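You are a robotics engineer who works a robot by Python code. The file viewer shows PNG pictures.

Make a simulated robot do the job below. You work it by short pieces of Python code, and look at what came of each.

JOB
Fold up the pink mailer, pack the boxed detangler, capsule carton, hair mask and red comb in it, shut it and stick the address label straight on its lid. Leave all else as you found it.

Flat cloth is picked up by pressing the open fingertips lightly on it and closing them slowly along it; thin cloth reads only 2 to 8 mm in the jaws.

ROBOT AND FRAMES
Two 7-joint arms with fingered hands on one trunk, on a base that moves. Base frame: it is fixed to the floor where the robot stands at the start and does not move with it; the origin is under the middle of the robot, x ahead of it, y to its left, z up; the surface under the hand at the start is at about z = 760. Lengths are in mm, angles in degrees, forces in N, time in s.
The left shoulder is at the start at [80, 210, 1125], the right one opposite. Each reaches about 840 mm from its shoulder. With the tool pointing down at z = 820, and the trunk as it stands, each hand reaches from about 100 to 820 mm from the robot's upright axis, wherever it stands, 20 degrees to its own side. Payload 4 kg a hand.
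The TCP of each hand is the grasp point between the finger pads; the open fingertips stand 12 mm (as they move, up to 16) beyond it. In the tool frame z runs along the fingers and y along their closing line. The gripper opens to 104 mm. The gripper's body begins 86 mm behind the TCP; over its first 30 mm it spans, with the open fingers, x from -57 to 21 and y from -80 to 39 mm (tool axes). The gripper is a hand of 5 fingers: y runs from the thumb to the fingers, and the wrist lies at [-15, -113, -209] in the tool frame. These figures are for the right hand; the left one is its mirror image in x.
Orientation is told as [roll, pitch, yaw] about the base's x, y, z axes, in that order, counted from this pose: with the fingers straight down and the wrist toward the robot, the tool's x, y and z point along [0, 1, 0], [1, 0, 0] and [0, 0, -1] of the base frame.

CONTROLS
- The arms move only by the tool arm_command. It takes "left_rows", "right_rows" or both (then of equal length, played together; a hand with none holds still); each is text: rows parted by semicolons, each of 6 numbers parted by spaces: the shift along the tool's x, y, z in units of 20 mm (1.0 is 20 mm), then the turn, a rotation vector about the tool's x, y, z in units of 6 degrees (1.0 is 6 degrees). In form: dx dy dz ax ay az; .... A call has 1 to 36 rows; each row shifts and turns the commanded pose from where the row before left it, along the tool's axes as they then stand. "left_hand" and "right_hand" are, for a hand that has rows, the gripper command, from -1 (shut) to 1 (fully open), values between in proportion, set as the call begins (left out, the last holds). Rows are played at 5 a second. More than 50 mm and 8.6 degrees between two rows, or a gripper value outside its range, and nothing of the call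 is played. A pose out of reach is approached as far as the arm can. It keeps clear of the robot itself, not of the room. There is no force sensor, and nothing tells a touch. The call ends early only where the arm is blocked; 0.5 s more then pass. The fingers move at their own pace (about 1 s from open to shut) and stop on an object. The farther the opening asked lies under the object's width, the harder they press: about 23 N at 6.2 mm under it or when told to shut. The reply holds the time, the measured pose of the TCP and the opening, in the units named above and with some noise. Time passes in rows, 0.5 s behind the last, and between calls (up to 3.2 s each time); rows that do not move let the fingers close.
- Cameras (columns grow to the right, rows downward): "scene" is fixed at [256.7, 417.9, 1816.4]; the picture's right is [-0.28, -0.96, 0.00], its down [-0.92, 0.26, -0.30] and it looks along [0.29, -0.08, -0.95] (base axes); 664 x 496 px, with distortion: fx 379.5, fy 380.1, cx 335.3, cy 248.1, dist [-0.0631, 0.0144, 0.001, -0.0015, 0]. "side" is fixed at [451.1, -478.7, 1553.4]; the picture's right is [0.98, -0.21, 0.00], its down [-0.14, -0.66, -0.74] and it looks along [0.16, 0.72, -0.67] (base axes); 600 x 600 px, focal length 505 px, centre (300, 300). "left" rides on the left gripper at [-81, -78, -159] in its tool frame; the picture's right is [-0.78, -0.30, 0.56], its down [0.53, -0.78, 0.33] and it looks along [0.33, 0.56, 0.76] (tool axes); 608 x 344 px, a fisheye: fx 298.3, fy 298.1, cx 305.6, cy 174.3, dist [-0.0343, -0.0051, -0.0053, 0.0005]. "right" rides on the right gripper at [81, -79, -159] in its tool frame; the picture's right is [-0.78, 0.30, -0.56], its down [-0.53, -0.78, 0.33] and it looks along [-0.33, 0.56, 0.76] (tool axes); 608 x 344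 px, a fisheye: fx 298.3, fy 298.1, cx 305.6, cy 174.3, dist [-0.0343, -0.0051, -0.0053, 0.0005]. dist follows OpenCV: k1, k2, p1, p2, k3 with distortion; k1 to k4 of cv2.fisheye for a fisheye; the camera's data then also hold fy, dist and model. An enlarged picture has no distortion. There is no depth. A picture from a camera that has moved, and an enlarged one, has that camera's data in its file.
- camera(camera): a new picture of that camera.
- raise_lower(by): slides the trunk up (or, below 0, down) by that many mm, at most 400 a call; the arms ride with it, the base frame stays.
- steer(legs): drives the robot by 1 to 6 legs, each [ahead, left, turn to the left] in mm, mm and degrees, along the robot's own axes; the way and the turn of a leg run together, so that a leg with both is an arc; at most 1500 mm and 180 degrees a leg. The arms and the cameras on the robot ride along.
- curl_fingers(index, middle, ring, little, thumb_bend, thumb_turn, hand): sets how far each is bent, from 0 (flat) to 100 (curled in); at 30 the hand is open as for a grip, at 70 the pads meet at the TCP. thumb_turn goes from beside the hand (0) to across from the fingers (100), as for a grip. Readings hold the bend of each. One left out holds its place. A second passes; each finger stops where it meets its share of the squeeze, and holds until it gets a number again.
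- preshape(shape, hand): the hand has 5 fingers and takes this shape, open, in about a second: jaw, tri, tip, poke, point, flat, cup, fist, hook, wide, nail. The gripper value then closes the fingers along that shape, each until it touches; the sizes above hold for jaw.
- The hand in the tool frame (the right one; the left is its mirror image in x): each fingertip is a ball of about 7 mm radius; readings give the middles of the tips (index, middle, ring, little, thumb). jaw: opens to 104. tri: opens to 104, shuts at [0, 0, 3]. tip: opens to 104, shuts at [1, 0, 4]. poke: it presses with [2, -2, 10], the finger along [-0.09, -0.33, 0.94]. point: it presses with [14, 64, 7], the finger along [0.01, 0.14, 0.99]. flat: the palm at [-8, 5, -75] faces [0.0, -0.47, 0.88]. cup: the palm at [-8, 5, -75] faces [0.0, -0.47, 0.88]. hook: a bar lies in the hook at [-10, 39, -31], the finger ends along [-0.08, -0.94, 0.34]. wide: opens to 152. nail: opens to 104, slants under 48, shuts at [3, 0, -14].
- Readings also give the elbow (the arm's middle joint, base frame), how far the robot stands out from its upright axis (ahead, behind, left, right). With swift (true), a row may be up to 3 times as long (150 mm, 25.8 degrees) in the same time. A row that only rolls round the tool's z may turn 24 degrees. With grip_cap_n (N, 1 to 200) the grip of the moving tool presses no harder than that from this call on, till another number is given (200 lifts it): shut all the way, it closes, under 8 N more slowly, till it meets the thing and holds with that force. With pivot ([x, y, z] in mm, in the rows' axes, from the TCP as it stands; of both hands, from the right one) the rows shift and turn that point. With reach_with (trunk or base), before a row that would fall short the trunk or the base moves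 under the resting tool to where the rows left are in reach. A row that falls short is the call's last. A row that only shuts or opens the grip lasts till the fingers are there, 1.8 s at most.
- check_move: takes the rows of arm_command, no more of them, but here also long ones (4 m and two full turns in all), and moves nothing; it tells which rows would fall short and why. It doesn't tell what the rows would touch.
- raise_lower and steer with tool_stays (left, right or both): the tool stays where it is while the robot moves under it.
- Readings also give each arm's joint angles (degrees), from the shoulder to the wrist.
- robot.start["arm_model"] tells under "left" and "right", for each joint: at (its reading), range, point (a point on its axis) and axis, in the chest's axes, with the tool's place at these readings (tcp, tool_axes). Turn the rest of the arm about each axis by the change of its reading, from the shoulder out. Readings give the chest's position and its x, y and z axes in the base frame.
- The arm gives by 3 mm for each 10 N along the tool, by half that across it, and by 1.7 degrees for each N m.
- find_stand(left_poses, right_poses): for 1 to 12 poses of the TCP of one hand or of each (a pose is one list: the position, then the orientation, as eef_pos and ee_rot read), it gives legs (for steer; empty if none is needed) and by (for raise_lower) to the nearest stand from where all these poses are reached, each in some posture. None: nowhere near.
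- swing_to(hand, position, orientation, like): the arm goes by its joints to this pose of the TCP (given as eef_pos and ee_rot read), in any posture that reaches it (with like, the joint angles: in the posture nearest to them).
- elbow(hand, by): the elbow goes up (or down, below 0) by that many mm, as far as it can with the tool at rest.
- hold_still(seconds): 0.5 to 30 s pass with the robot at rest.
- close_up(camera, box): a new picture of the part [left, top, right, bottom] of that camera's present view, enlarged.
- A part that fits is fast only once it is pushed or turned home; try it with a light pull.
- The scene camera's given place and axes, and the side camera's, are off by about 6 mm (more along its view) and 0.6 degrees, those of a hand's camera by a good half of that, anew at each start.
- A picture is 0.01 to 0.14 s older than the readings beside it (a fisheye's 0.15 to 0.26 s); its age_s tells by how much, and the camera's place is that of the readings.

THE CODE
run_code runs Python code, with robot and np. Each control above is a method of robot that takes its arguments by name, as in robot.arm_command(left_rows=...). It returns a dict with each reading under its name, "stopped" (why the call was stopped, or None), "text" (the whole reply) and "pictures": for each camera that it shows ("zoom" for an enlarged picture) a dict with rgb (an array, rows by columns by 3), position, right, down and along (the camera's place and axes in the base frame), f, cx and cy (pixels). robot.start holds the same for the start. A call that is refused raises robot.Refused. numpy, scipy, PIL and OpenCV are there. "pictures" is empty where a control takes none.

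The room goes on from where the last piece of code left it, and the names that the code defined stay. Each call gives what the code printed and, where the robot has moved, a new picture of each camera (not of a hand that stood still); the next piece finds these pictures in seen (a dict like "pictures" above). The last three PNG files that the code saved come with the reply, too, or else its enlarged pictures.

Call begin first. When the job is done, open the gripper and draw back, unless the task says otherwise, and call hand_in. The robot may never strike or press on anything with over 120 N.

Request:
begin()

```text
The code runs in /workdir/runs/start0.
time_s: 0.0
left_eef_pos: [344.4, 434.8, 976.8]
left_ee_rot: [-0.1, 0.0, 0.0]
left_finger_gap: 103.9
left_shape: jaw
left_bend: [30.0, 30.0, 30.0, 30.0, 30.0, 97.0]
left_fingertips: [[-6.2, 57.0, 3.1], [10.2, 58.8, 3.4], [28.4, 60.7, 0.4], [43.2, 56.8, -18.7], [0.2, -59.0, 3.0]]
left_joint angles: [-75.8, -66.4, 123.4, 115.4, 79.2, -91.9, 0.2]
left_elbow: [-4.7, 468.8, 997.4]
right_eef_pos: [492.8, 5.6, 978.2]
right_ee_rot: [-0.2, 0.1, 0.0]
right_finger_gap: 103.6
right_shape: jaw
right_bend: [30.0, 30.0, 30.0, 30.0, 30.0, 97.0]
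right_fingertips: [[5.8, 58.0, 3.0], [-11.5, 58.5, 4.8], [-28.0, 59.0, 0.4], [-43.2, 57.8, -19.2], [-0.4, -58.6, 1.9]]
right_joint angles: [0.5, 63.9, -47.1, 98.0, 21.7, -115.2, 53.2]
right_elbow: [341.9, -225.0, 977.3]
trunk travel left (down, up): [-500.0, 340.0]
robot x, y, heading: [2.7, -0.3, -0.1]
stands out: [569.0, 270.0, 535.0, 292.0]
chest position: [2.9, 1.3, 1125.1]
chest axes: [[1.0, 0.0, -0.002], [0.0, 1.0, -0.0014], [0.002, 0.0014, 1.0]]
at 0 s; pictures: scene, right, left, side
```

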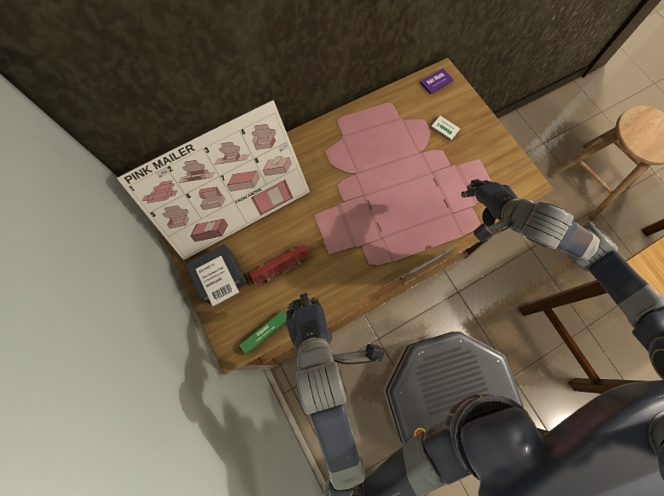

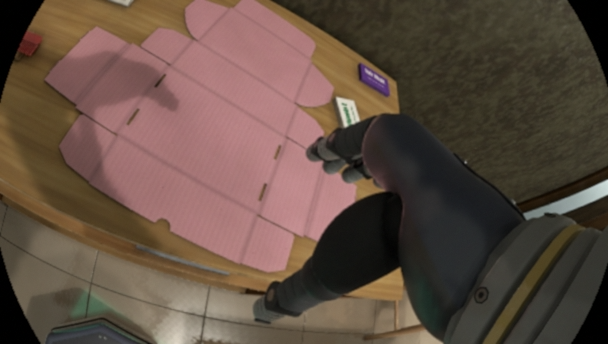

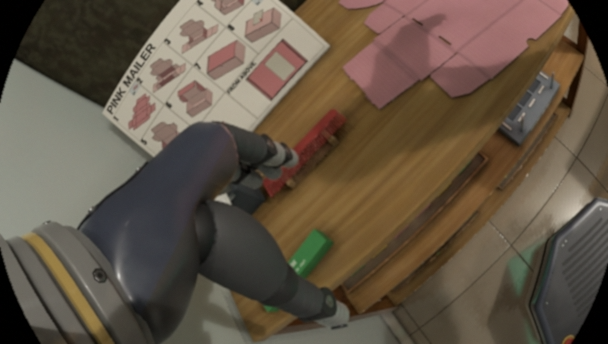

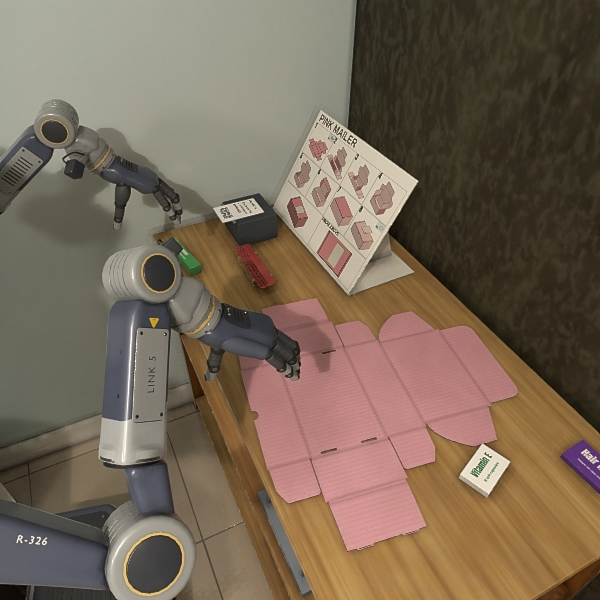

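```python
from PIL import Image
import cv2
def save(p,name,scale=1):
    im=Image.fromarray(p['rgb'] if isinstance(p,dict) else p)
    if scale!=1: im=im.resize((int(im.width*scale),int(im.height*scale)),Image.LANCZOS)
    im.save(name)
r=robot.close_up(camera='scene',box=[110,90,320,270]); print(r['text']); save(r['pictures']['zoom'],'a.png')
print({k:(v.shape if k=='rgb' else v) for k,v in r['pictures']['zoom'].items()})
r=robot.close_up(camera='side',box=[260,95,430,305]); save(r['pictures']['zoom'],'b.png')
r=robot.close_up(camera='scene',box=[300,60,520,280]); save(r['pictures']['zoom'],'c.png')
print(robot.start.keys()); print(robot.start['arm_model'])
print({k:(v.shape if k=='rgb' else v) for k,v in robot.start['pictures']['right'].items()})
```

```text
2.69 times; it has an f, cx and cy of its own
{'position': array([ 256.7,  417.9, 1816.4]), 'right': array([-0.278 , -0.9606,  0.    ]), 'down': array([-0.915 ,  0.2648, -0.3043]), 'along': array([ 0.2923, -0.0846, -0.9526]), 'f': 1021.1, 'cx': 664.5, 'cy': 438.2, 'age_s': 0.019, 'rgb': (498, 664, 3)}
dict_keys(['stopped', 'text', 'time_s', 'left_eef_pos', 'left_ee_rot', 'left_finger_gap', 'left_shape', 'left_bend', 'left_fingertips', 'left_joint angles', 'left_elbow', 'right_eef_pos', 'right_ee_rot', 'right_finger_gap', 'right_shape', 'right_bend', 'right_fingertips', 'right_joint angles', 'right_elbow', 'trunk travel left (down, up)', 'robot x, y, heading', 'stands out', 'chest position', 'chest axes', 'pictures', 'arm_model'])
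{'left': {'at': [-75.79, -66.45, 123.45, 115.4, 79.16, -91.86, 0.2], 'range': [[-107.0, 107.0], [-66.0, 124.0], [-147.0, 147.0], [2.0, 147.0], [-164.0, 164.0], [-115.0, 115.0], [-172.0, 172.0]], 'point': [[77.6, 208.4, 70.5], [77.8, 208.5, 0.5], [57.6, 288.5, -35.4], [-4.6, 466.9, -129.3], [67.6, 446.8, -66.0], [226.2, 446.0, 62.4], [268.4, 446.1, 6.6]], 'axis': [[-0.002, -0.0014, 1.0], [-0.9694, -0.2454, -0.0022], [0.2242, -0.8892, 0.3988], [0.6177, -0.1869, -0.7639], [-0.7771, 0.0041, -0.6293], [-0.0025, -1.0, -0.0035], [-0.6039, -0.0013, 0.7971]], 'slides': [False, False, False, False, False, False, False], 'tcp': [340.2, 431.3, -146.6], 'tool_axes': [[-0.0004, 1.0, 0.0013], [1.0, 0.0004, 0.0026], [0.0026, 0.0013, -1.0]]}, 'right': {'at': [0.49, 63.94, -47.13, 98.02, 21.73, -115.15, 53.16], 'range': [[-107.0, 107.0], [-66.0, 124.0], [-147.0, 147.0], [2.0, 147.0], [-164.0, 164.0], [-115.0, 115.0], [-172.0, 172.0]], 'point': [[77.6, -211.6, 70.0], [77.8, -211.5, 0.0], [158.7, -212.2, -39.4], [341.5, -228.2, -143.6], [339.6, -160.7, -72.5], [375.4, -13.1, 63.7], [417.7, -13.0, 7.9]], 'axis': [[0.002, 0.0014, -1.0], [-0.0085, -1.0, -0.0014], [0.8992, -0.007, -0.4376], [0.3149, -0.6839, 0.6581], [0.1755, 0.7234, 0.6678], [0.6379, -0.6002, 0.4826], [0.6041, 0.0014, -0.7969]], 'slides': [False, False, False, False, False, False, False], 'tcp': [489.5, 2.3, -145.1], 'tool_axes': [[-0.0002, 1.0, 0.0016], [1.0, 0.0002, 0.0029], [0.0029, 0.0016, -1.0]]}}
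{'position': array([ 416.1,   86. , 1137.7]), 'right': array([ 0.297 , -0.7757,  0.5569]), 'down': array([-0.7769, -0.5354, -0.3314]), 'along': array([ 0.5551, -0.3343, -0.7616]), 'f': 298.3, 'cx': 305.6, 'cy': 174.3, 'fy': 298.1, 'dist': array([-0.0343, -0.0051, -0.0053,  0.0005]), 'model': 'fisheye', 'age_s': 0.186, 'rgb': (344, 608, 3)}
at 0 s; pictures: a.png, b.png, c.png
```

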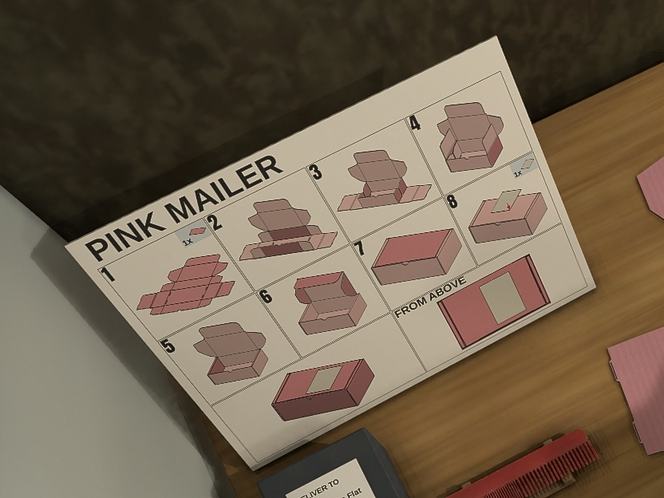

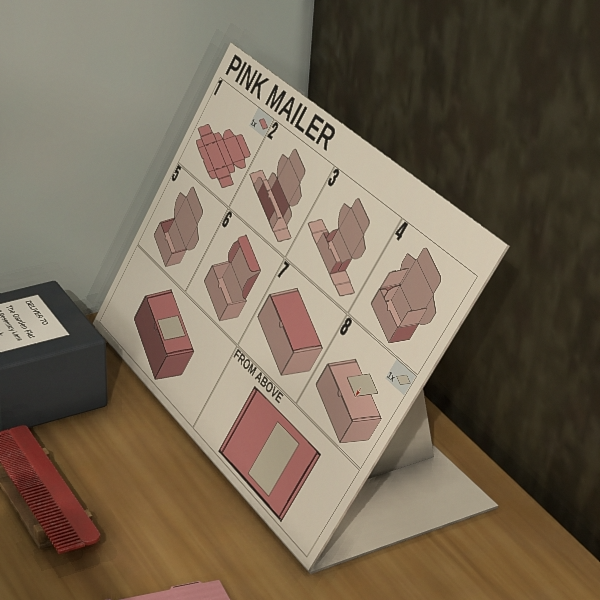

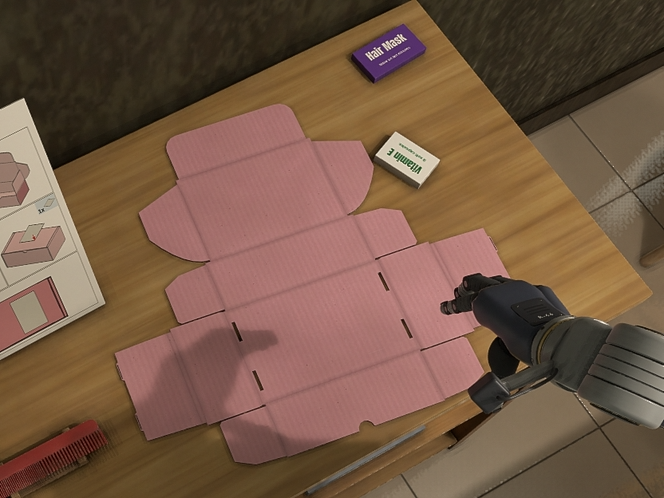

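```python
def zoom(cam,box,name=None):
    r=robot.close_up(camera=cam,box=box); p=r['pictures']['zoom']
    if name: save(p,name)
    return p
zoom('scene',[135,140,225,215],'a.png');zoom('scene',[205,110,295,185],'b.png');zoom('scene',[155,175,245,250],'c.png')
```

```text
at 0 s; pictures: a.png, b.png, c.png
```

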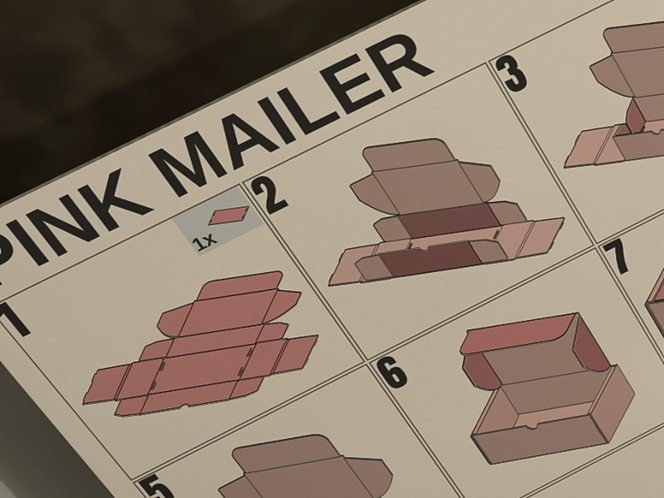

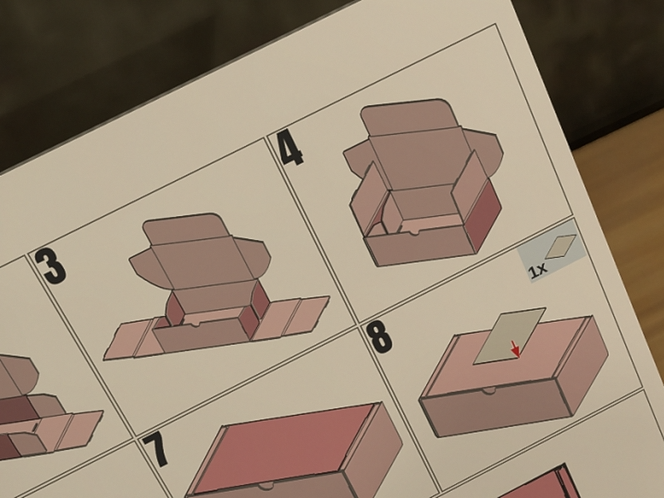

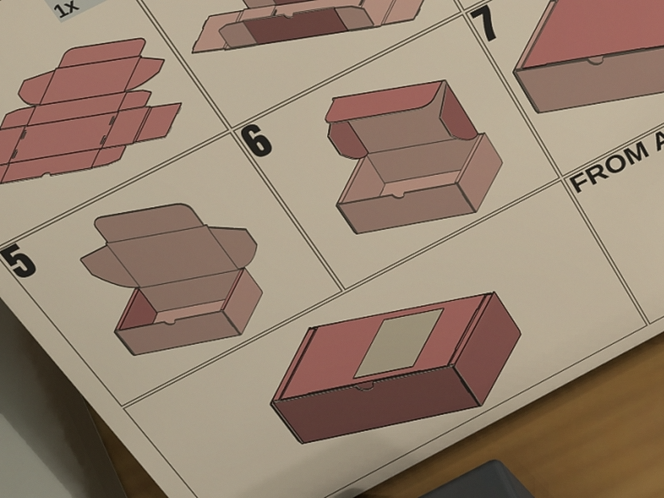

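```python
zoom('scene',[215,145,305,220],'a.png');zoom('scene',[180,235,320,360],'b.png');zoom('side',[150,180,300,310],'c.png')
```

```text
at 0 s; pictures: a.png, b.png, c.png
```

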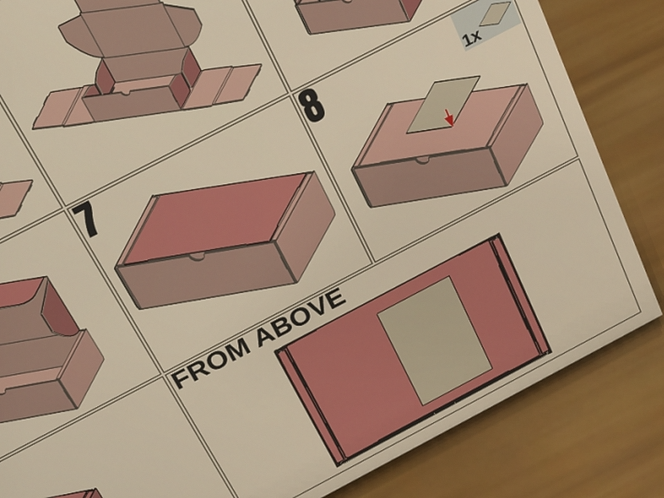

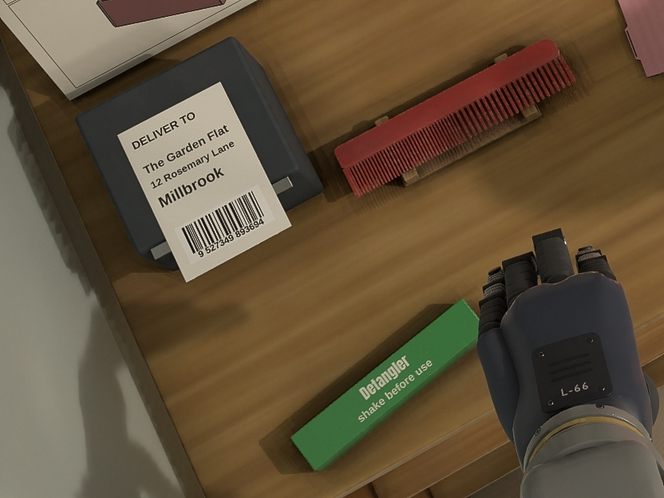

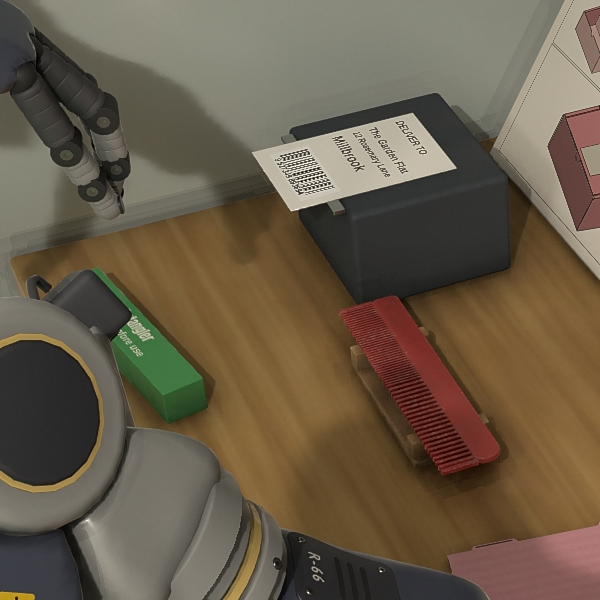

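```python
from scipy.spatial.transform import Rotation as Rot, Slerp
np.set_printoptions(precision=1,suppress=True,linewidth=160)
R0=np.array([[0,1,0],[1,0,0],[0,0,-1]],float).T
def Rm(rpy): return Rot.from_euler('xyz',rpy,degrees=True).as_matrix()@R0
def rpy(R): return Rot.from_matrix(R@R0.T).as_euler('xyz',degrees=True)
def unit(v): v=np.array(v,float); return v/np.linalg.norm(v)
def camR(p): 
    M=np.array([p['right'],p['down'],p['along']],float)
    U,_,V=np.linalg.svd(M); return U@V
def Kof(p): return np.array([[p['f'],0,p['cx']],[0,p.get('fy',p['f']),p['cy']],[0,0,1]],float)
def ray(p,uv):
    uv=np.array(uv,float).reshape(-1,1,2)
    if p.get('model')=='fisheye': n=cv2.fisheye.undistortPoints(uv,Kof(p),np.array(p['dist'],float)).reshape(-1,2)
    elif 'dist' in p: n=cv2.undistortPoints(uv,Kof(p),np.array(p['dist'],float)).reshape(-1,2)
    else: n=cv2.undistortPoints(uv,Kof(p),None).reshape(-1,2)
    d=np.c_[n,np.ones(len(n))]@camR(p)
    return d/np.linalg.norm(d,axis=1,keepdims=True)
def onz(p,uv,z):
    d=ray(p,uv); o=np.array(p['position'],float)
    return (o+d*((z-o[2])/d[:,2])[:,None]).squeeze()
def proj(p,P):
    P=np.array(P,float).reshape(-1,3); c=(P-np.array(p['position']))@camR(p).T
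    if p.get('model')=='fisheye':
        th=np.arctan2(np.hypot(c[:,0],c[:,1]),c[:,2]); k=p['dist']
        td=th*(1+k[0]*th**2+k[1]*th**4+k[2]*th**6+k[3]*th**8); rr=np.hypot(c[:,0],c[:,1])+1e-9
        return np.c_[p['f']*td*c[:,0]/rr+p['cx'],p['fy']*td*c[:,1]/rr+p['cy']]
    u,_=cv2.projectPoints(c,np.zeros(3),np.zeros(3),Kof(p),np.array(p['dist'],float) if 'dist' in p else None)
    return u.reshape(-1,2)
def tri(*obs):
    A=np.zeros((3,3));b=np.zeros(3);L=[]
    for p,uv in obs:
        d=ray(p,uv)[0];o=np.array(p['position'],float);M=np.eye(3)-np.outer(d,d);A+=M;b+=M@o;L.append((M,o))
    X=np.linalg.solve(A,b); return X,[round(float(np.linalg.norm(M@(X-o))),1) for M,o in L]
def ortho(p,x0,x1,y0,y1,z,s=2,grid=50):
    # top view: up = +x, left = +y
    xs=np.arange(x1,x0,-1/s);ys=np.arange(y1,y0,-1/s)
    X,Y=np.meshgrid(xs,ys,indexing='ij');P=np.c_[X.ravel(),Y.ravel(),np.full(X.size,z)]
    u=proj(p,P).astype(np.float32).reshape(*X.shape,2)
    im=cv2.remap(p['rgb'],u[...,0],u[...,1],cv2.INTER_CUBIC)
    if grid:
        for x in range(int(np.ceil(x0/grid))*grid,int(x1),grid):
            r_=int((x1-x)*s); im[r_,::4]=(0,255,255); cv2.putText(im,str(x),(2,r_-2),0,0.4,(255,255,0),1)
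        for y in range(int(np.ceil(y0/grid))*grid,int(y1),grid):
            c=int((y1-y)*s); im[::4,min(c,im.shape[1]-1)]=(0,255,255); cv2.putText(im,str(y),(c+2,12),0,0.4,(255,255,0),1)
    return im
S0=robot.start['pictures']
ps=zoom('scene',[300,60,520,280]); pd=zoom('side',[220,270,540,590])
save(ortho(ps,350,900,-150,450,760,1.7),'a.png');save(ortho(pd,350,900,-150,450,760,1.7),'b.png');save(ortho(S0['right'],350,900,-150,450,760,1.7),'c.png')
```

```text
Traceback (most recent call last):
  File "code4", line 49, in <module>
    save(ortho(ps,350,900,-150,450,760,1.7),'a.png');save(ortho(pd,350,900,-150,450,760,1.7),'b.png');save(ortho(S0['right'],350,900,-150,450,760,1.7),'c.png')
         ~~~~~^^^^^^^^^^^^^^^^^^^^^^^^^^^^^
  File "code4", line 43, in ortho
    r_=int((x1-x)*s); im[r_,::4]=(0,255,255); cv2.putText(im,str(x),(2,r_-2),0,0.4,(255,255,0),1)
                      ~~^^^^^^^^
IndexError: index 935 is out of bounds for axis 0 with size 935
at 0 s; pictures: 011_zoom.png, 012_zoom.png
```

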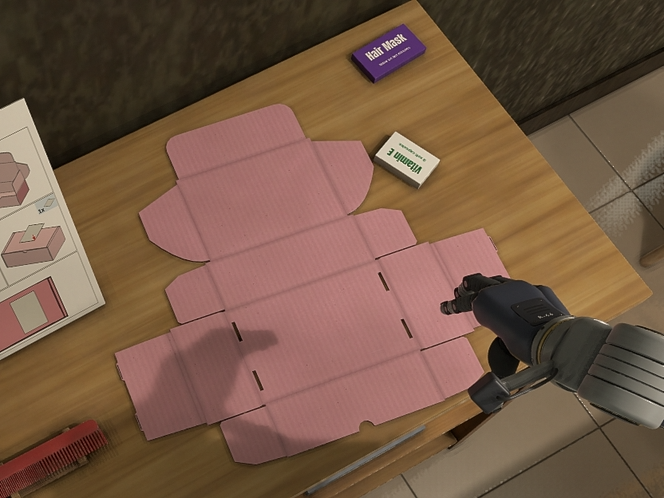

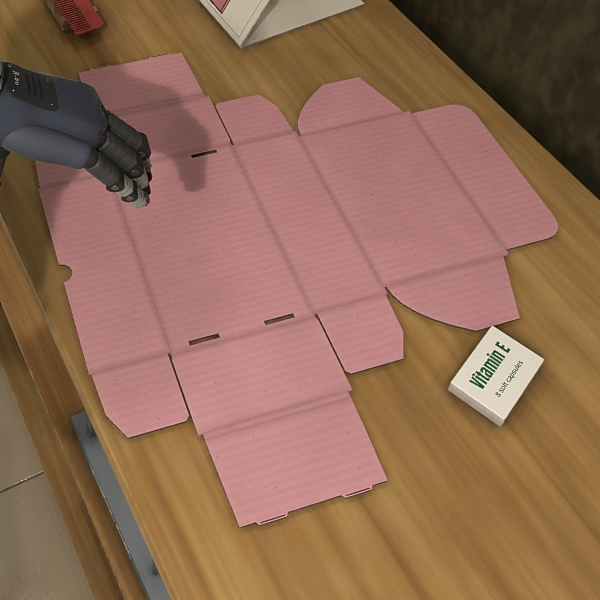

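```python
def ortho(p,x0,x1,y0,y1,z,s=2,grid=50):
    xs=np.arange(x1,x0,-1/s);ys=np.arange(y1,y0,-1/s)
    X,Y=np.meshgrid(xs,ys,indexing='ij');P=np.c_[X.ravel(),Y.ravel(),np.full(X.size,z)]
    u=proj(p,P).astype(np.float32).reshape(*X.shape,2)
    im=cv2.remap(p['rgb'],u[...,0],u[...,1],cv2.INTER_CUBIC)
    if grid:
        for x in range(int(np.ceil(x0/grid))*grid,int(x1),grid):
            r_=min(int((x1-x)*s),im.shape[0]-1); im[r_,::5]=(0,255,255); cv2.putText(im,str(x),(2,r_-2),0,0.4,(255,255,0),1)
        for y in range(int(np.ceil(y0/grid))*grid,int(y1),grid):
            c=min(int((y1-y)*s),im.shape[1]-1); im[::5,c]=(0,255,255); cv2.putText(im,str(y),(c+2,12),0,0.4,(255,255,0),1)
    return im
save(ortho(ps,350,900,-150,450,760,1.7),'a.png');save(ortho(pd,350,900,-150,450,760,1.7),'b.png');save(ortho(S0['scene'],200,1000,-300,850,760,1),'c.png')
```

```text
at 0 s; pictures: a.png, b.png, c.png
```

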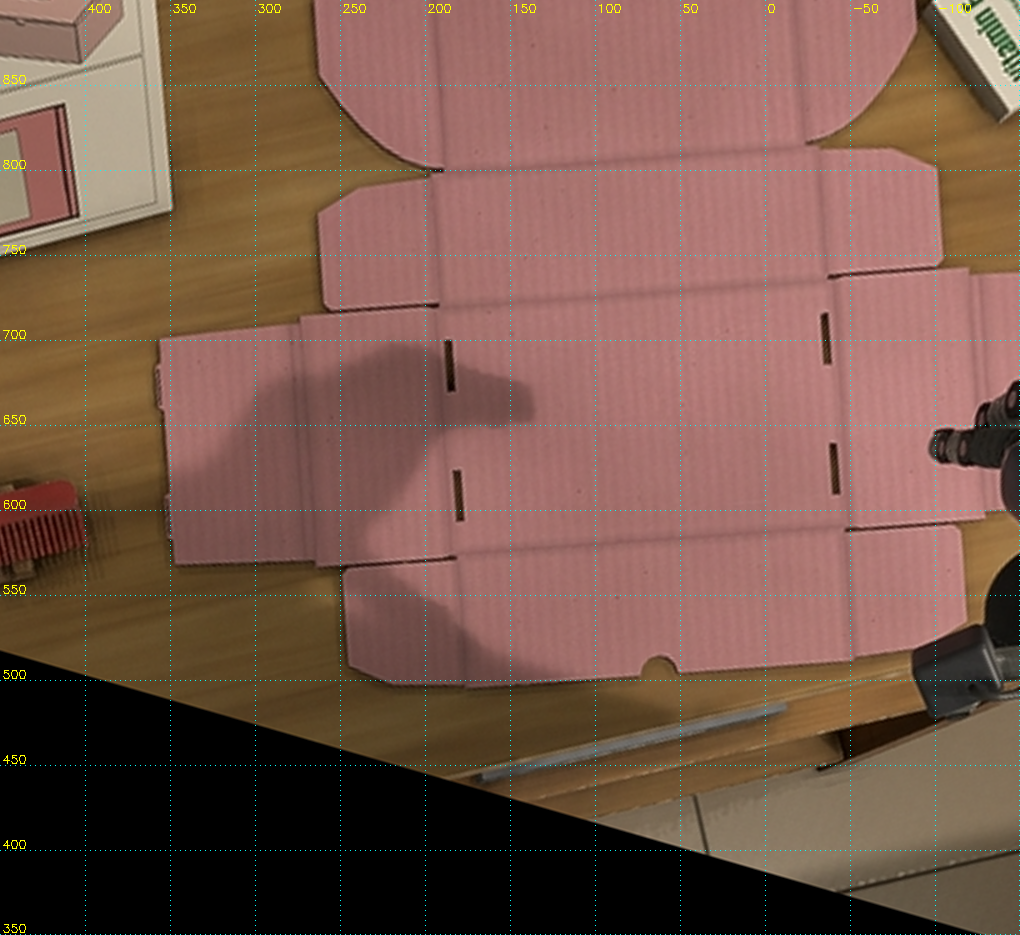

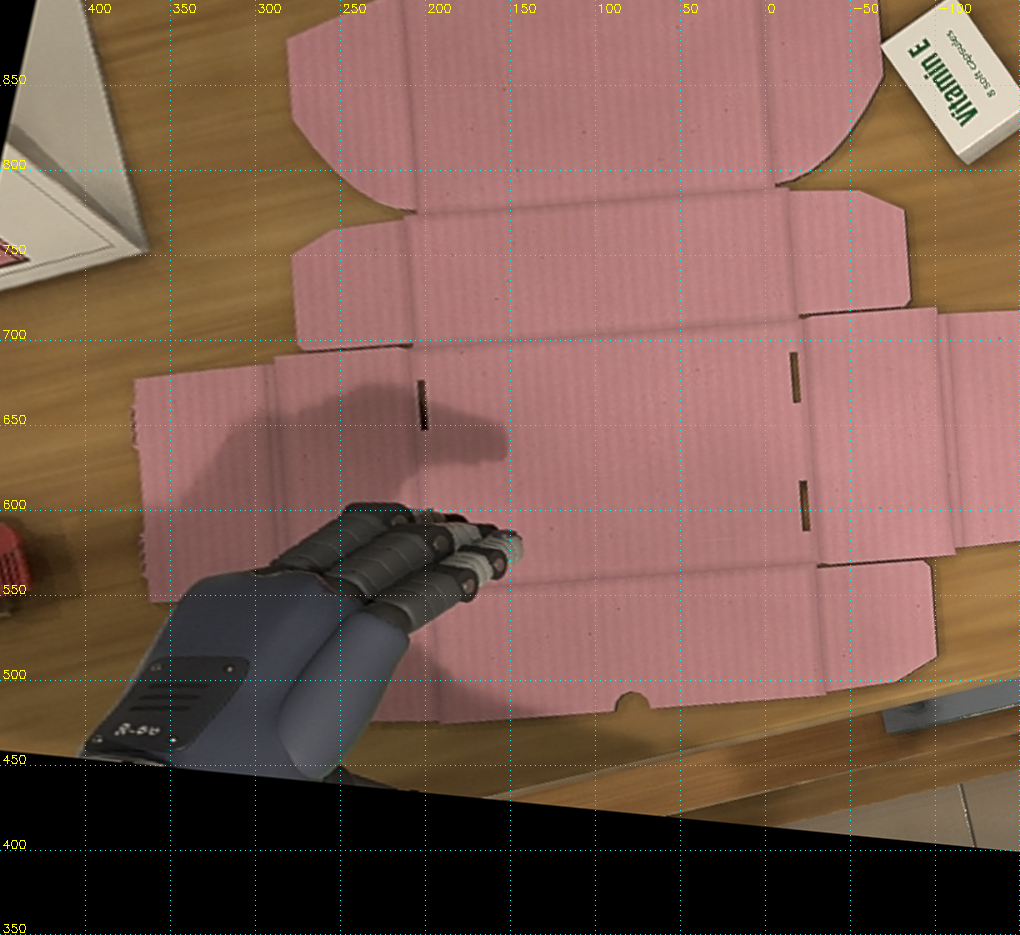

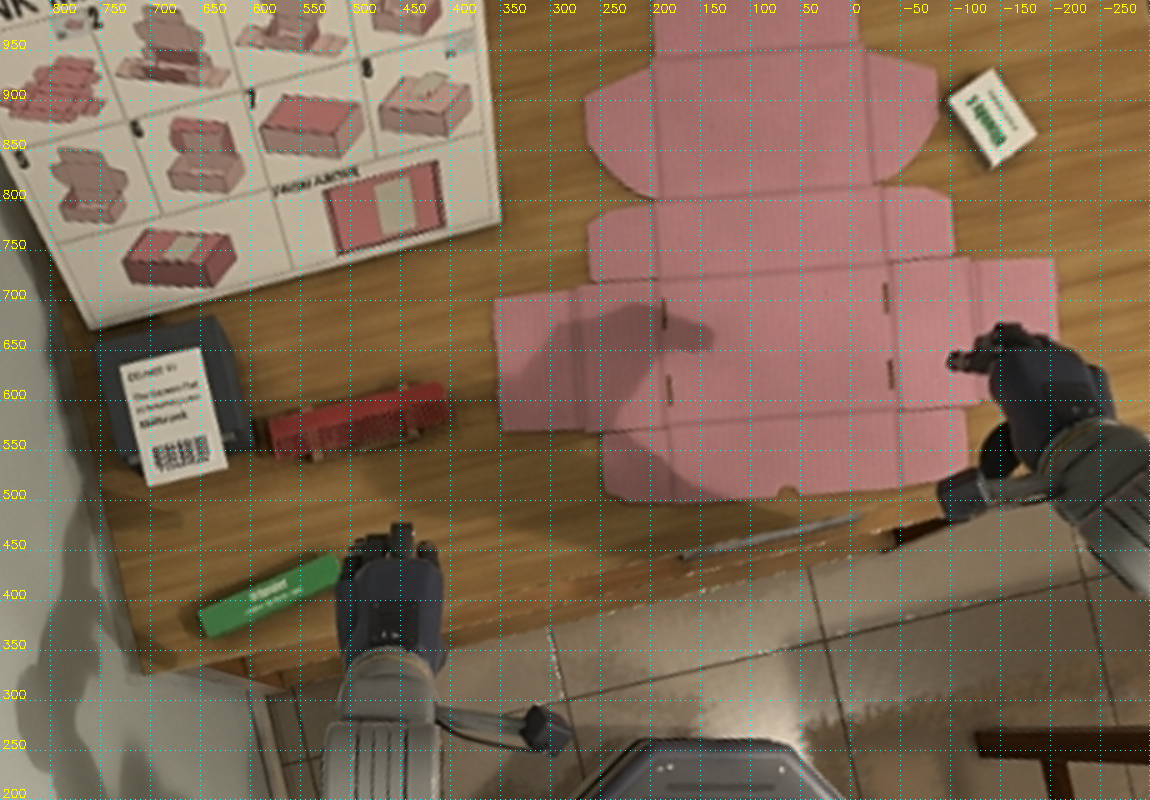

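```python
import pickle
last=dict(robot.start)
cmd={}
def upd(r):
    for k,v in r.items():
        if k not in('pictures',): last[k]=v
    return r
def meas(h): return np.array(last[h+'_eef_pos'],float),Rm(last[h+'_ee_rot'])
def sync(h=None):
    for k in ([h] if h else ['left','right']): cmd[k]=meas(k)
sync()
def interp(a,b,n):
    sl=Slerp([0,1],Rot.from_matrix([a[1],b[1]]))
    return [(a[0]+(b[0]-a[0])*t,sl(t).as_matrix()) for t in np.arange(1,n+1)/n]
def nsteps(a,b,step,astep):
    return max(1,int(np.ceil(np.linalg.norm(b[0]-a[0])/step)),int(np.ceil(np.degrees(Rot.from_matrix(a[1].T@b[1]).magnitude())/astep)))
def rows(start,poses):
    out=[];p,R=start
    for q,Q in poses:
        d=R.T@(q-p)/20;a=np.degrees(Rot.from_matrix(R.T@Q).as_rotvec())/6
        out.append(' '.join('%.4f'%v for v in np.r_[d,a]));p,R=q,Q
    return ';'.join(out)
def status(hs=('left','right')):
    for h in hs:
        p,R=meas(h);print(h,'pos',p,'rpy',np.array(last[h+'_ee_rot']),'err',p-cmd[h][0],'aerr %.1f'%np.degrees(Rot.from_matrix(R@cmd[h][1].T).magnitude()),'gap',last[h+'_finger_gap'],'J',np.array(last[h+'_joint angles']).round())
def play(L=None,R=None,lg=None,rg=None,quiet=False,**kw):
    P={'left':L,'right':R};n=max(len(v) for v in P.values() if v)
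    for h in P:
        if P[h]: P[h]=list(P[h])+[P[h][-1]]*(n-len(P[h]))
    for i in range(0,n,36):
        a=dict(kw)
        for h,g in(('left',lg),('right',rg)):
            if P[h]:
                a[h+'_rows']=rows(cmd[h],P[h][i:i+36])
                if g is not None and i==0:a[h+'_hand']=g
        r=upd(robot.arm_command(**a))
        for h in P:
            if P[h]: cmd[h]=P[h][i:i+36][-1]
        if r['stopped']:
            print('STOPPED',r['stopped']);print(r['text'][:600]); status()
            for h in P:
                if P[h]: sync(h)
            raise RuntimeError('stopped')
    if not quiet: status([h for h in P if P[h]])
    return r
def path(h,wps,step=25,astep=7,start=None):
    cur=start or cmd[h];out=[]
    for w in wps:
        p=np.array(w[0],float) if w[0] is not None else cur[0]
        R=cur[1] if w[1] is None else (Rm(w[1]) if np.shape(w[1])==(3,) else w[1])
        b=(p,R);out+=interp(cur,b,nsteps(cur,b,w[2] if len(w)>2 else step,astep));cur=b
    return out
def go(h,*wps,g=None,step=25,astep=7,**kw):
    P=path(h,wps,step,astep)
    return play(L=P,lg=g,**kw) if h=='left' else play(R=P,rg=g,**kw)
def check(h,*wps):
    P=[];cur=cmd[h]
    for w in wps:
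        P.append((np.array(w[0],float),Rm(w[1]) if np.shape(w[1])==(3,) else w[1]))
    r=robot.check_move(**{h+'_rows':rows(cur,P)});print(r['text'])
def cam(c): return robot.camera(camera=c)['pictures'][c]
check('right',([560,60,960],[0,0,0]),([620,0,930],[0,0,20]))
check('left',([450,300,1000],[0,0,-20]),([560,250,960],[0,0,-30]))
print(robot.find_stand(left_poses=[[650,250,780,0,0,-60],[800,150,800,0,0,-30]],right_poses=[[650,-100,780,0,0,60],[800,0,800,0,0,30]])['text'])
```

```text
every row is in reach
right fingertips at the last pose, as now bent (base frame): [[672.0, 24.0, 927.0], [679.0, 8.0, 926.0], [685.0, -8.0, 930.0], [688.0, -22.0, 949.0], [564.0, -22.0, 928.0]]
left hand would fall short: row 1, 2 (row 1: joint 1, 2 at its end (1 is at the shoulder); short by 25.0 mm and 3.0 degrees; another posture of the arm reaches the last pose; with reach_with the robot looks for a place from which the rows are in reach)
left fingertips at the last pose, as now bent (base frame): [[606.0, 214.0, 956.0], [615.0, 228.0, 955.0], [625.0, 243.0, 959.0], [630.0, 257.0, 978.0], [508.0, 278.0, 958.0]]
legs: [[150.0, 75.0, 0.0]]
by: -100.0
at 0 s; pictures: scene, side
```

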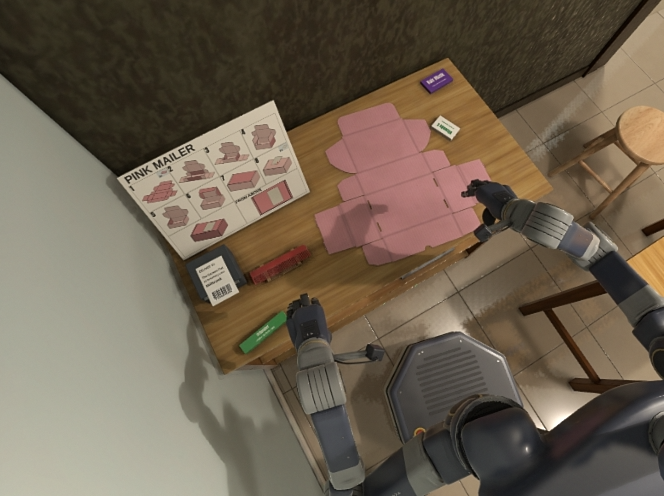

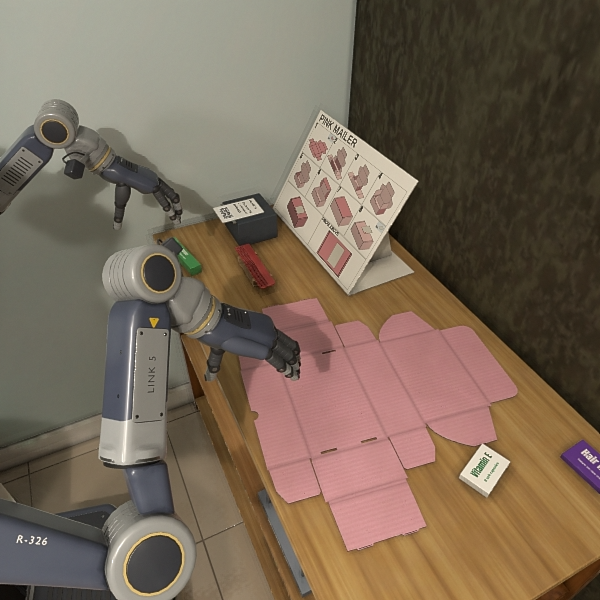

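```python
shots=[]
def shot(h):
    upd(robot.hold_still(seconds=0.5))
    r=robot.camera(camera=h); p=r['pictures'][h]; shots.append((h,p)); return p
for w in [([560,60,960],[0,-10,0]),([620,-20,930],[0,-15,20]),([600,-120,920],[0,-15,50]),([640,120,930],[0,-20,20]),([560,-150,930],[0,-10,0]),([520,-200,900],[0,-35,20])]:
    go('right',w); p=shot('right')
im=np.vstack([np.hstack([shots[i][1]['rgb'],shots[i+1][1]['rgb']]) for i in (0,2,4)]);save(im,'a.png')
```

```text
right pos [560.4  58.8 959.7] rpy [  0.4 -10.    0. ] err [ 0.4 -1.2 -0.3] aerr 0.4 gap 103.9 J [ -5.  64. -52.  85.  12. -98.  56.]
right pos [618.1 -20.7 930.1] rpy [  0.2 -15.1  19.9] err [-1.9 -0.7  0.1] aerr 0.2 gap 103.9 J [ 16.  56. -52.  88.  25. -72.  26.]
right pos [ 602.5 -121.3  921.1] rpy [ -0.1 -15.3  50.3] err [ 2.5 -1.3  1.1] aerr 0.4 gap 103.9 J [ 36.  55. -48.  81.  68. -71. -28.]
right pos [639.3 118.1 932.6] rpy [  0.3 -20.   20. ] err [-0.7 -1.9  2.6] aerr 0.3 gap 103.9 J [ -5.  62. -53.  70.  14. -64.  40.]
right pos [ 562.4 -152.9  930.4] rpy [  0.2 -10.1   0.2] err [ 2.4 -2.9  0.4] aerr 0.3 gap 103.9 J [ 30.  48. -50. 105.  18. -91.  32.]
right pos [ 520.5 -200.5  899.2] rpy [  0.4 -35.3  19.9] err [ 0.5 -0.5 -0.8] aerr 0.5 gap 103.9 J [ 73.  13. -61. 116.  44. -55. -26.]
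at 15 s; pictures: scene, right, side, a.png
```

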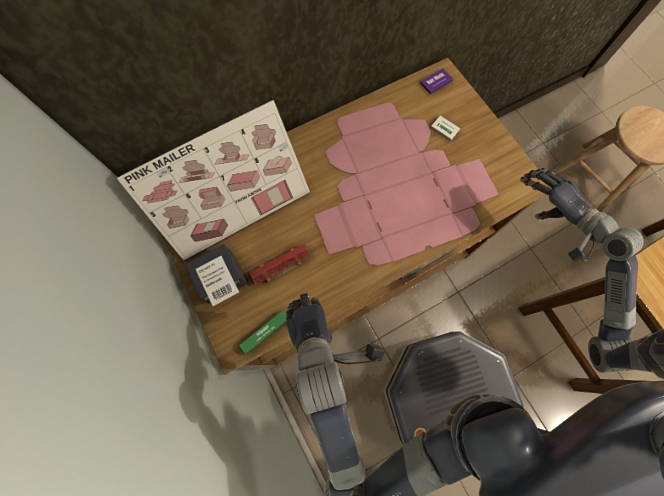

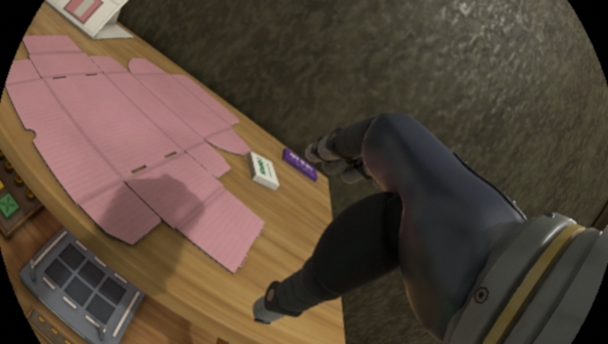

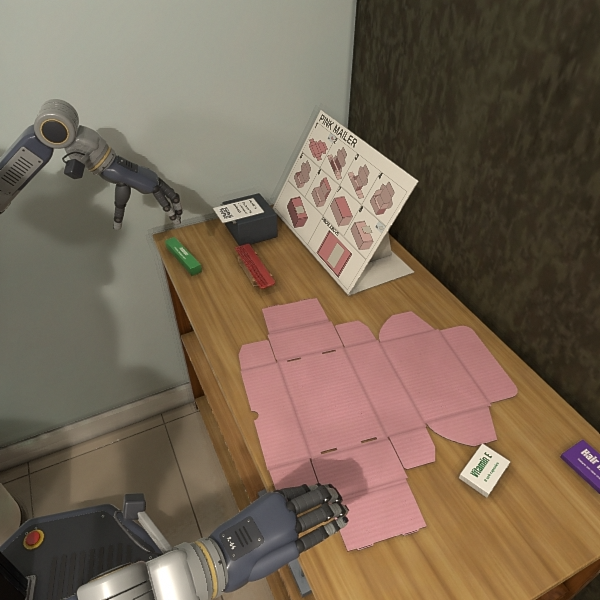

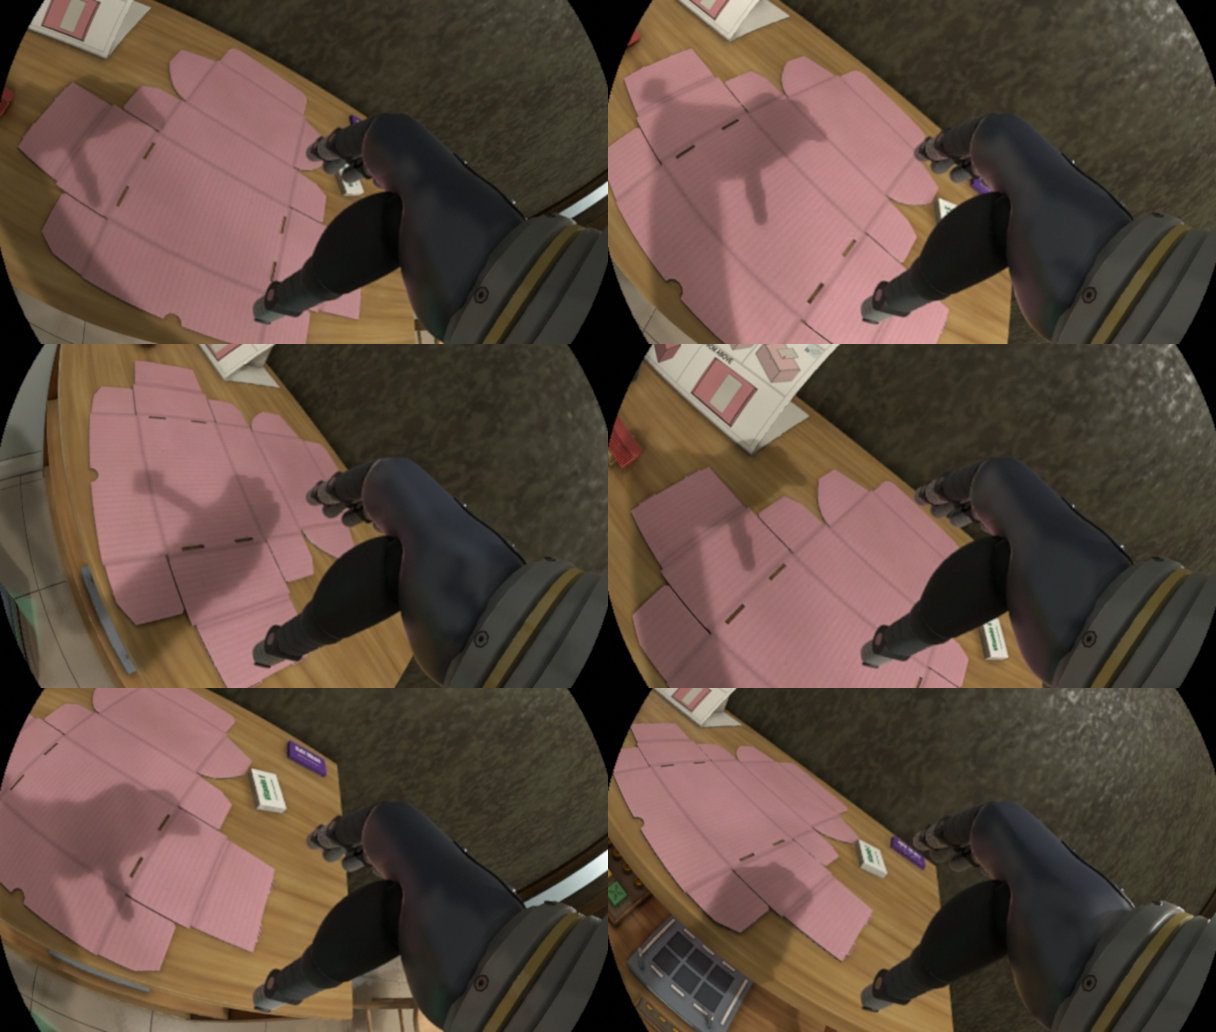

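```python
from scipy.optimize import least_squares
AM=robot.start['arm_model']
def rotm(a,t):
    a=a/np.linalg.norm(a);K=np.array([[0,-a[2],a[1]],[a[2],0,-a[0]],[-a[1],a[0],0]]);return np.eye(3)+np.sin(t)*K+(1-np.cos(t))*K@K
def chest(): return np.array(last['chest position'],float),np.array(last['chest axes'],float).T
def fk(h,q,ch=None):
    m=AM[h];c,C=ch or chest();R=np.eye(3);t=np.zeros(3);pts=[]
    for i in range(7):
        p=np.array(m['point'][i]);pts.append(R@p+t)
        Q=rotm(np.array(m['axis'][i]),np.radians(q[i]-m['at'][i]));t=R@(p-Q@p)+t;R=R@Q
    return c+C@(R@np.array(m['tcp'])+t),C@R@np.array(m['tool_axes']).T,c+np.array(pts)@C.T
def ik(h,p,R,q0,ch=None,w=0.02):
    if np.shape(R)==(3,):R=Rm(R)
    lo,hi=np.array(AM[h]['range']).T
    def f(q):
        a,A,_=fk(h,q,ch);return np.r_[a-p,np.degrees(Rot.from_matrix(A@R.T).as_rotvec())*3,w*(q-q0)]
    s=least_squares(f,np.clip(q0,lo+2.1,hi-2.1),bounds=(lo+2,hi-2),max_nfev=60)
    return s.x,np.linalg.norm(s.fun[:6])
for h in('left','right'):
    a,A,pts=fk(h,last[h+'_joint angles']);print(a,rpy(A),pts[3],last[h+'_elbow'])
r=robot.camera(camera='left');print(r.keys(),r['text'])
for i in range(4):
    r=upd(robot.hold_still(seconds=0.5));print(r['right_eef_pos'],r['right_ee_rot'],r['right_joint angles'],r['robot x, y, heading'],r['chest position'])
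for q0 in ([16,56,52,88,-25,-72,-26],[-16,56,52,88,-25,-72,-26],last['left_joint angles']):
    q,e=ik('left',[500,330,980],[0,-15,-20],np.array(q0,float));print(q,e,fk('left',q)[2][[3,5]])
```

```text
[342.2 432.  977.2] [-0.  0.  0.] [ -2.7 467.5 995.8] [-1.3, 463.6, 996.6]
[ 518.2 -202.9  901.5] [  0.3 -35.1  19.9] [  80.4 -274.1  831.2] [78.9, -274.6, 833.6]
dict_keys(['stopped', 'text', 'taken', 'pictures']) taken
[520.0, -200.8, 899.4] [0.3, -34.9, 19.9] [73.1, 13.5, -61.2, 116.3, 43.4, -55.6, -25.6] [2.7, -0.3, -0.1] [1.7, 0.4, 1125.1]
[520.0, -200.8, 899.3] [0.3, -34.9, 19.9] [73.1, 13.5, -61.2, 116.3, 43.4, -55.6, -25.6] [2.7, -0.3, -0.1] [1.7, 0.4, 1125.1]
[520.0, -200.8, 899.3] [0.3, -34.9, 19.9] [73.1, 13.5, -61.2, 116.3, 43.4, -55.6, -25.6] [2.7, -0.3, -0.1] [1.7, 0.4, 1125.1]
[520.0, -200.8, 899.3] [0.3, -34.9, 19.9] [73.1, 13.5, -61.2, 116.3, 43.4, -55.6, -25.6] [2.7, -0.3, -0.1] [1.7, 0.4, 1125.1]
[  17.7   44.5   22.1  105.    29.4 -113.   -37.9] 0.029019512065815444 [[ 269.6  261.8  898.5]
 [ 351.3  400.1 1152.8]]
[  17.7   44.5   22.1  105.    29.4 -113.   -38. ] 0.04177311487436826 [[ 269.6  261.8  898.5]
 [ 351.3  400.1 1152.7]]
[-101.3  -63.2  120.1  105.    74.   -71.7   -6.8] 0.0034290002681363727 [[ 114.3  470.6  981.5]
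 [ 351.3  400.1 1152.8]]
at 17 s; pictures: scene, side
```

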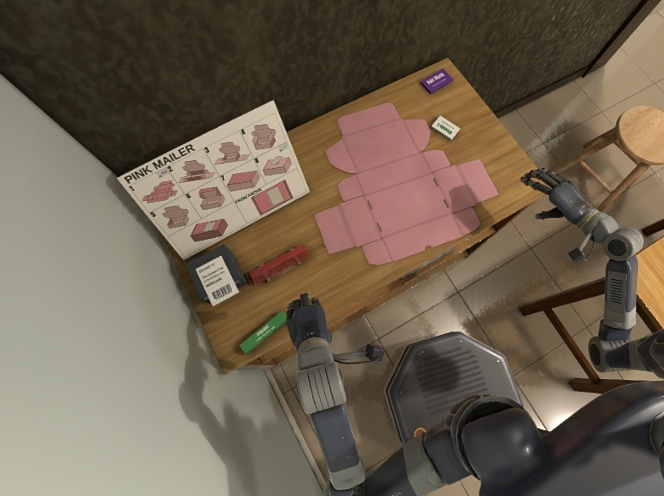

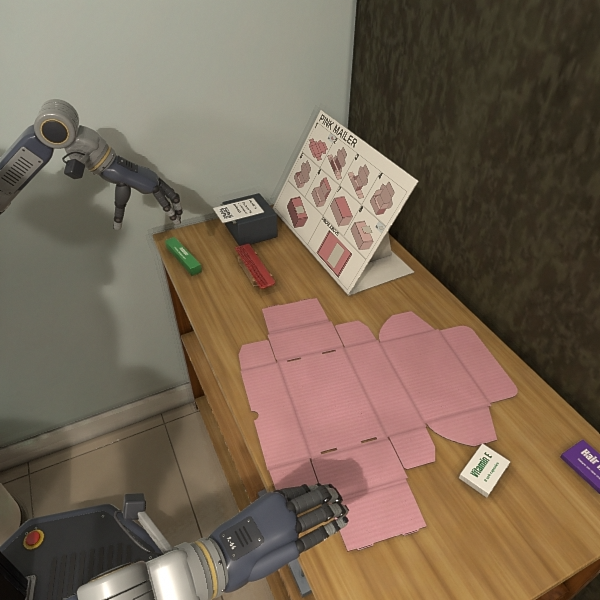

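```python
qL=np.array(last['left_joint angles'])
for tgt,o in (([480,300,1000],[0,-30,-20]),([480,330,980],[0,-35,0])):
  for q0 in ([16,56,-52,88,25,-72,26],[16,56,-52,88,-25,-72,-26],[0,40,-30,100,0,-70,0],[0,40,30,100,0,-70,0]):
    q,e=ik('left',tgt,o,np.array(q0,float));print(q,round(e,2),fk('left',q)[2][[3,5]].ravel())
q,e=ik('left',[480,300,1000],[0,-30,-20],np.array([16,56,52,88,-25,-72,-26.]))
for t in np.linspace(0,1,9):
    a,A,pts=fk('left',qL+(q-qL)*t);print(a,rpy(A),pts[3],pts[5])
```

```text
[ 61.7  33.9 -26.8 117.5  60.  -84.6 -19.8] 0.02 [ 144.   347.8  866.6  294.5  383.5 1124.5]
[ 48.2  31.4 -10.7 117.5  55.5 -91.1 -23.9] 0.02 [ 169.9  315.8  859.3  294.5  383.5 1124.5]
[ 37.8  31.    1.5 117.5  52.  -95.5 -27.1] 0.02 [ 188.5  293.   858.   294.5  383.5 1124.5]
[  12.6   35.1   31.4  117.5   41.4 -105.9  -37. ] 0.01 [ 236.8  233.5  870.3  294.5  383.5 1124.5]
[ 61.1  19.2 -28.  126.4  37.2 -73.3 -14.1] 0.02 [ 111.   285.4  836.3  267.   345.  1086.4]
[ 51.1  17.9 -16.8 126.4  36.2 -75.3 -17. ] 0.02 [ 121.5  270.3  834.   267.   345.  1086.4]
[ 36.1  17.2  -0.2 126.4  34.8 -78.  -20.8] 0.02 [ 135.9  250.2  832.9  267.   345.  1086.4]
[  6.6  20.   32.8 126.4  31.2 -83.3 -29.1] 0.01 [ 167.2  208.3  837.8  267.   345.  1086.4]
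[342.3 432.  977.1] [-0.  0.  0.] [ -2.6 467.5 995.7] [ 229.   447.  1186.4]
[302.2 425.8 895.1] [-7.3  6.3  2.4] [-30.  416.6 937.5] [ 210.4  463.3 1112.1]
[279.5 389.2 833.2] [-15.    9.4   1.4] [-36.5 354.7 889.3] [ 198.4  456.  1047.4]
[281.9 338.4 797.4] [-22.    8.4  -1.7] [-19.9 290.3 853.5] [ 200.2  433.2 1000.4]
[309.2 289.8 790. ] [-26.6   3.4  -5.3] [ 18.8 232.5 831.8] [217.1 405.9 976.9]
[354.2 257.  810.4] [-27.3  -4.6  -8.5] [ 75.2 189.1 825.3] [244.4 383.9 979.9]
[405.8 247.7 855.3] [-23.3 -14.  -11.5] [142.4 165.9 834.5] [ 273.1  373.5 1008.5]
[451.4 263.4 920.2] [-14.3 -23.1 -15.2] [211.8 165.6 858.9] [ 292.7  375.1 1058.9]
[ 480.  300. 1000.] [ -0. -30. -20.] [274.4 187.4 897.4] [ 294.5  383.5 1124.5]
at 17 s; pictures: none, as the robot has not moved
```

```python
def lift(by,**kw):
    r=upd(robot.raise_lower(by=by,**kw));sync();print(r['stopped'],last['chest position']);return r
def swing(h,p,o,like=None):
    if np.shape(o)==(3,3):o=rpy(o)
    a=dict(hand=h,position=[float(v) for v in p],orientation=[float(v) for v in o])
    if like is not None:a['like']=[float(v) for v in like]
    r=upd(robot.swing_to(**a));cmd[h]=(np.array(p,float),Rm(o))
    if r['stopped']:print('STOPPED',r['stopped']);sync(h)
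    status([h]);return r
lift(150)
swing('left',[500,300,1100],[0,-25,-20],like=[30,45,30,105,30,-85,-30])
swing('right',[520,-200,1050],[0,-30,20],like=[40,40,-45,105,30,-70,0])
print(last['left_elbow'],last['right_elbow'])
```

```text
None [2.5, 1.2, 1274.3]
Traceback (most recent call last):
  File "code10", line 12, in <module>
    swing('left',[500,300,1100],[0,-25,-20],like=[30,45,30,105,30,-85,-30])
    ~~~~~^^^^^^^^^^^^^^^^^^^^^^^^^^^^^^^^^^^^^^^^^^^^^^^^^^^^^^^^^^^^^^^^^^
  File "code10", line 8, in swing
    r=upd(robot.swing_to(**a));cmd[h]=(np.array(p,float),Rm(o))
          ~~~~~~~~~~~~~~^^^^^
Refused: it found no way there; nothing moved
at 19 s; pictures: scene, right, left, side
```

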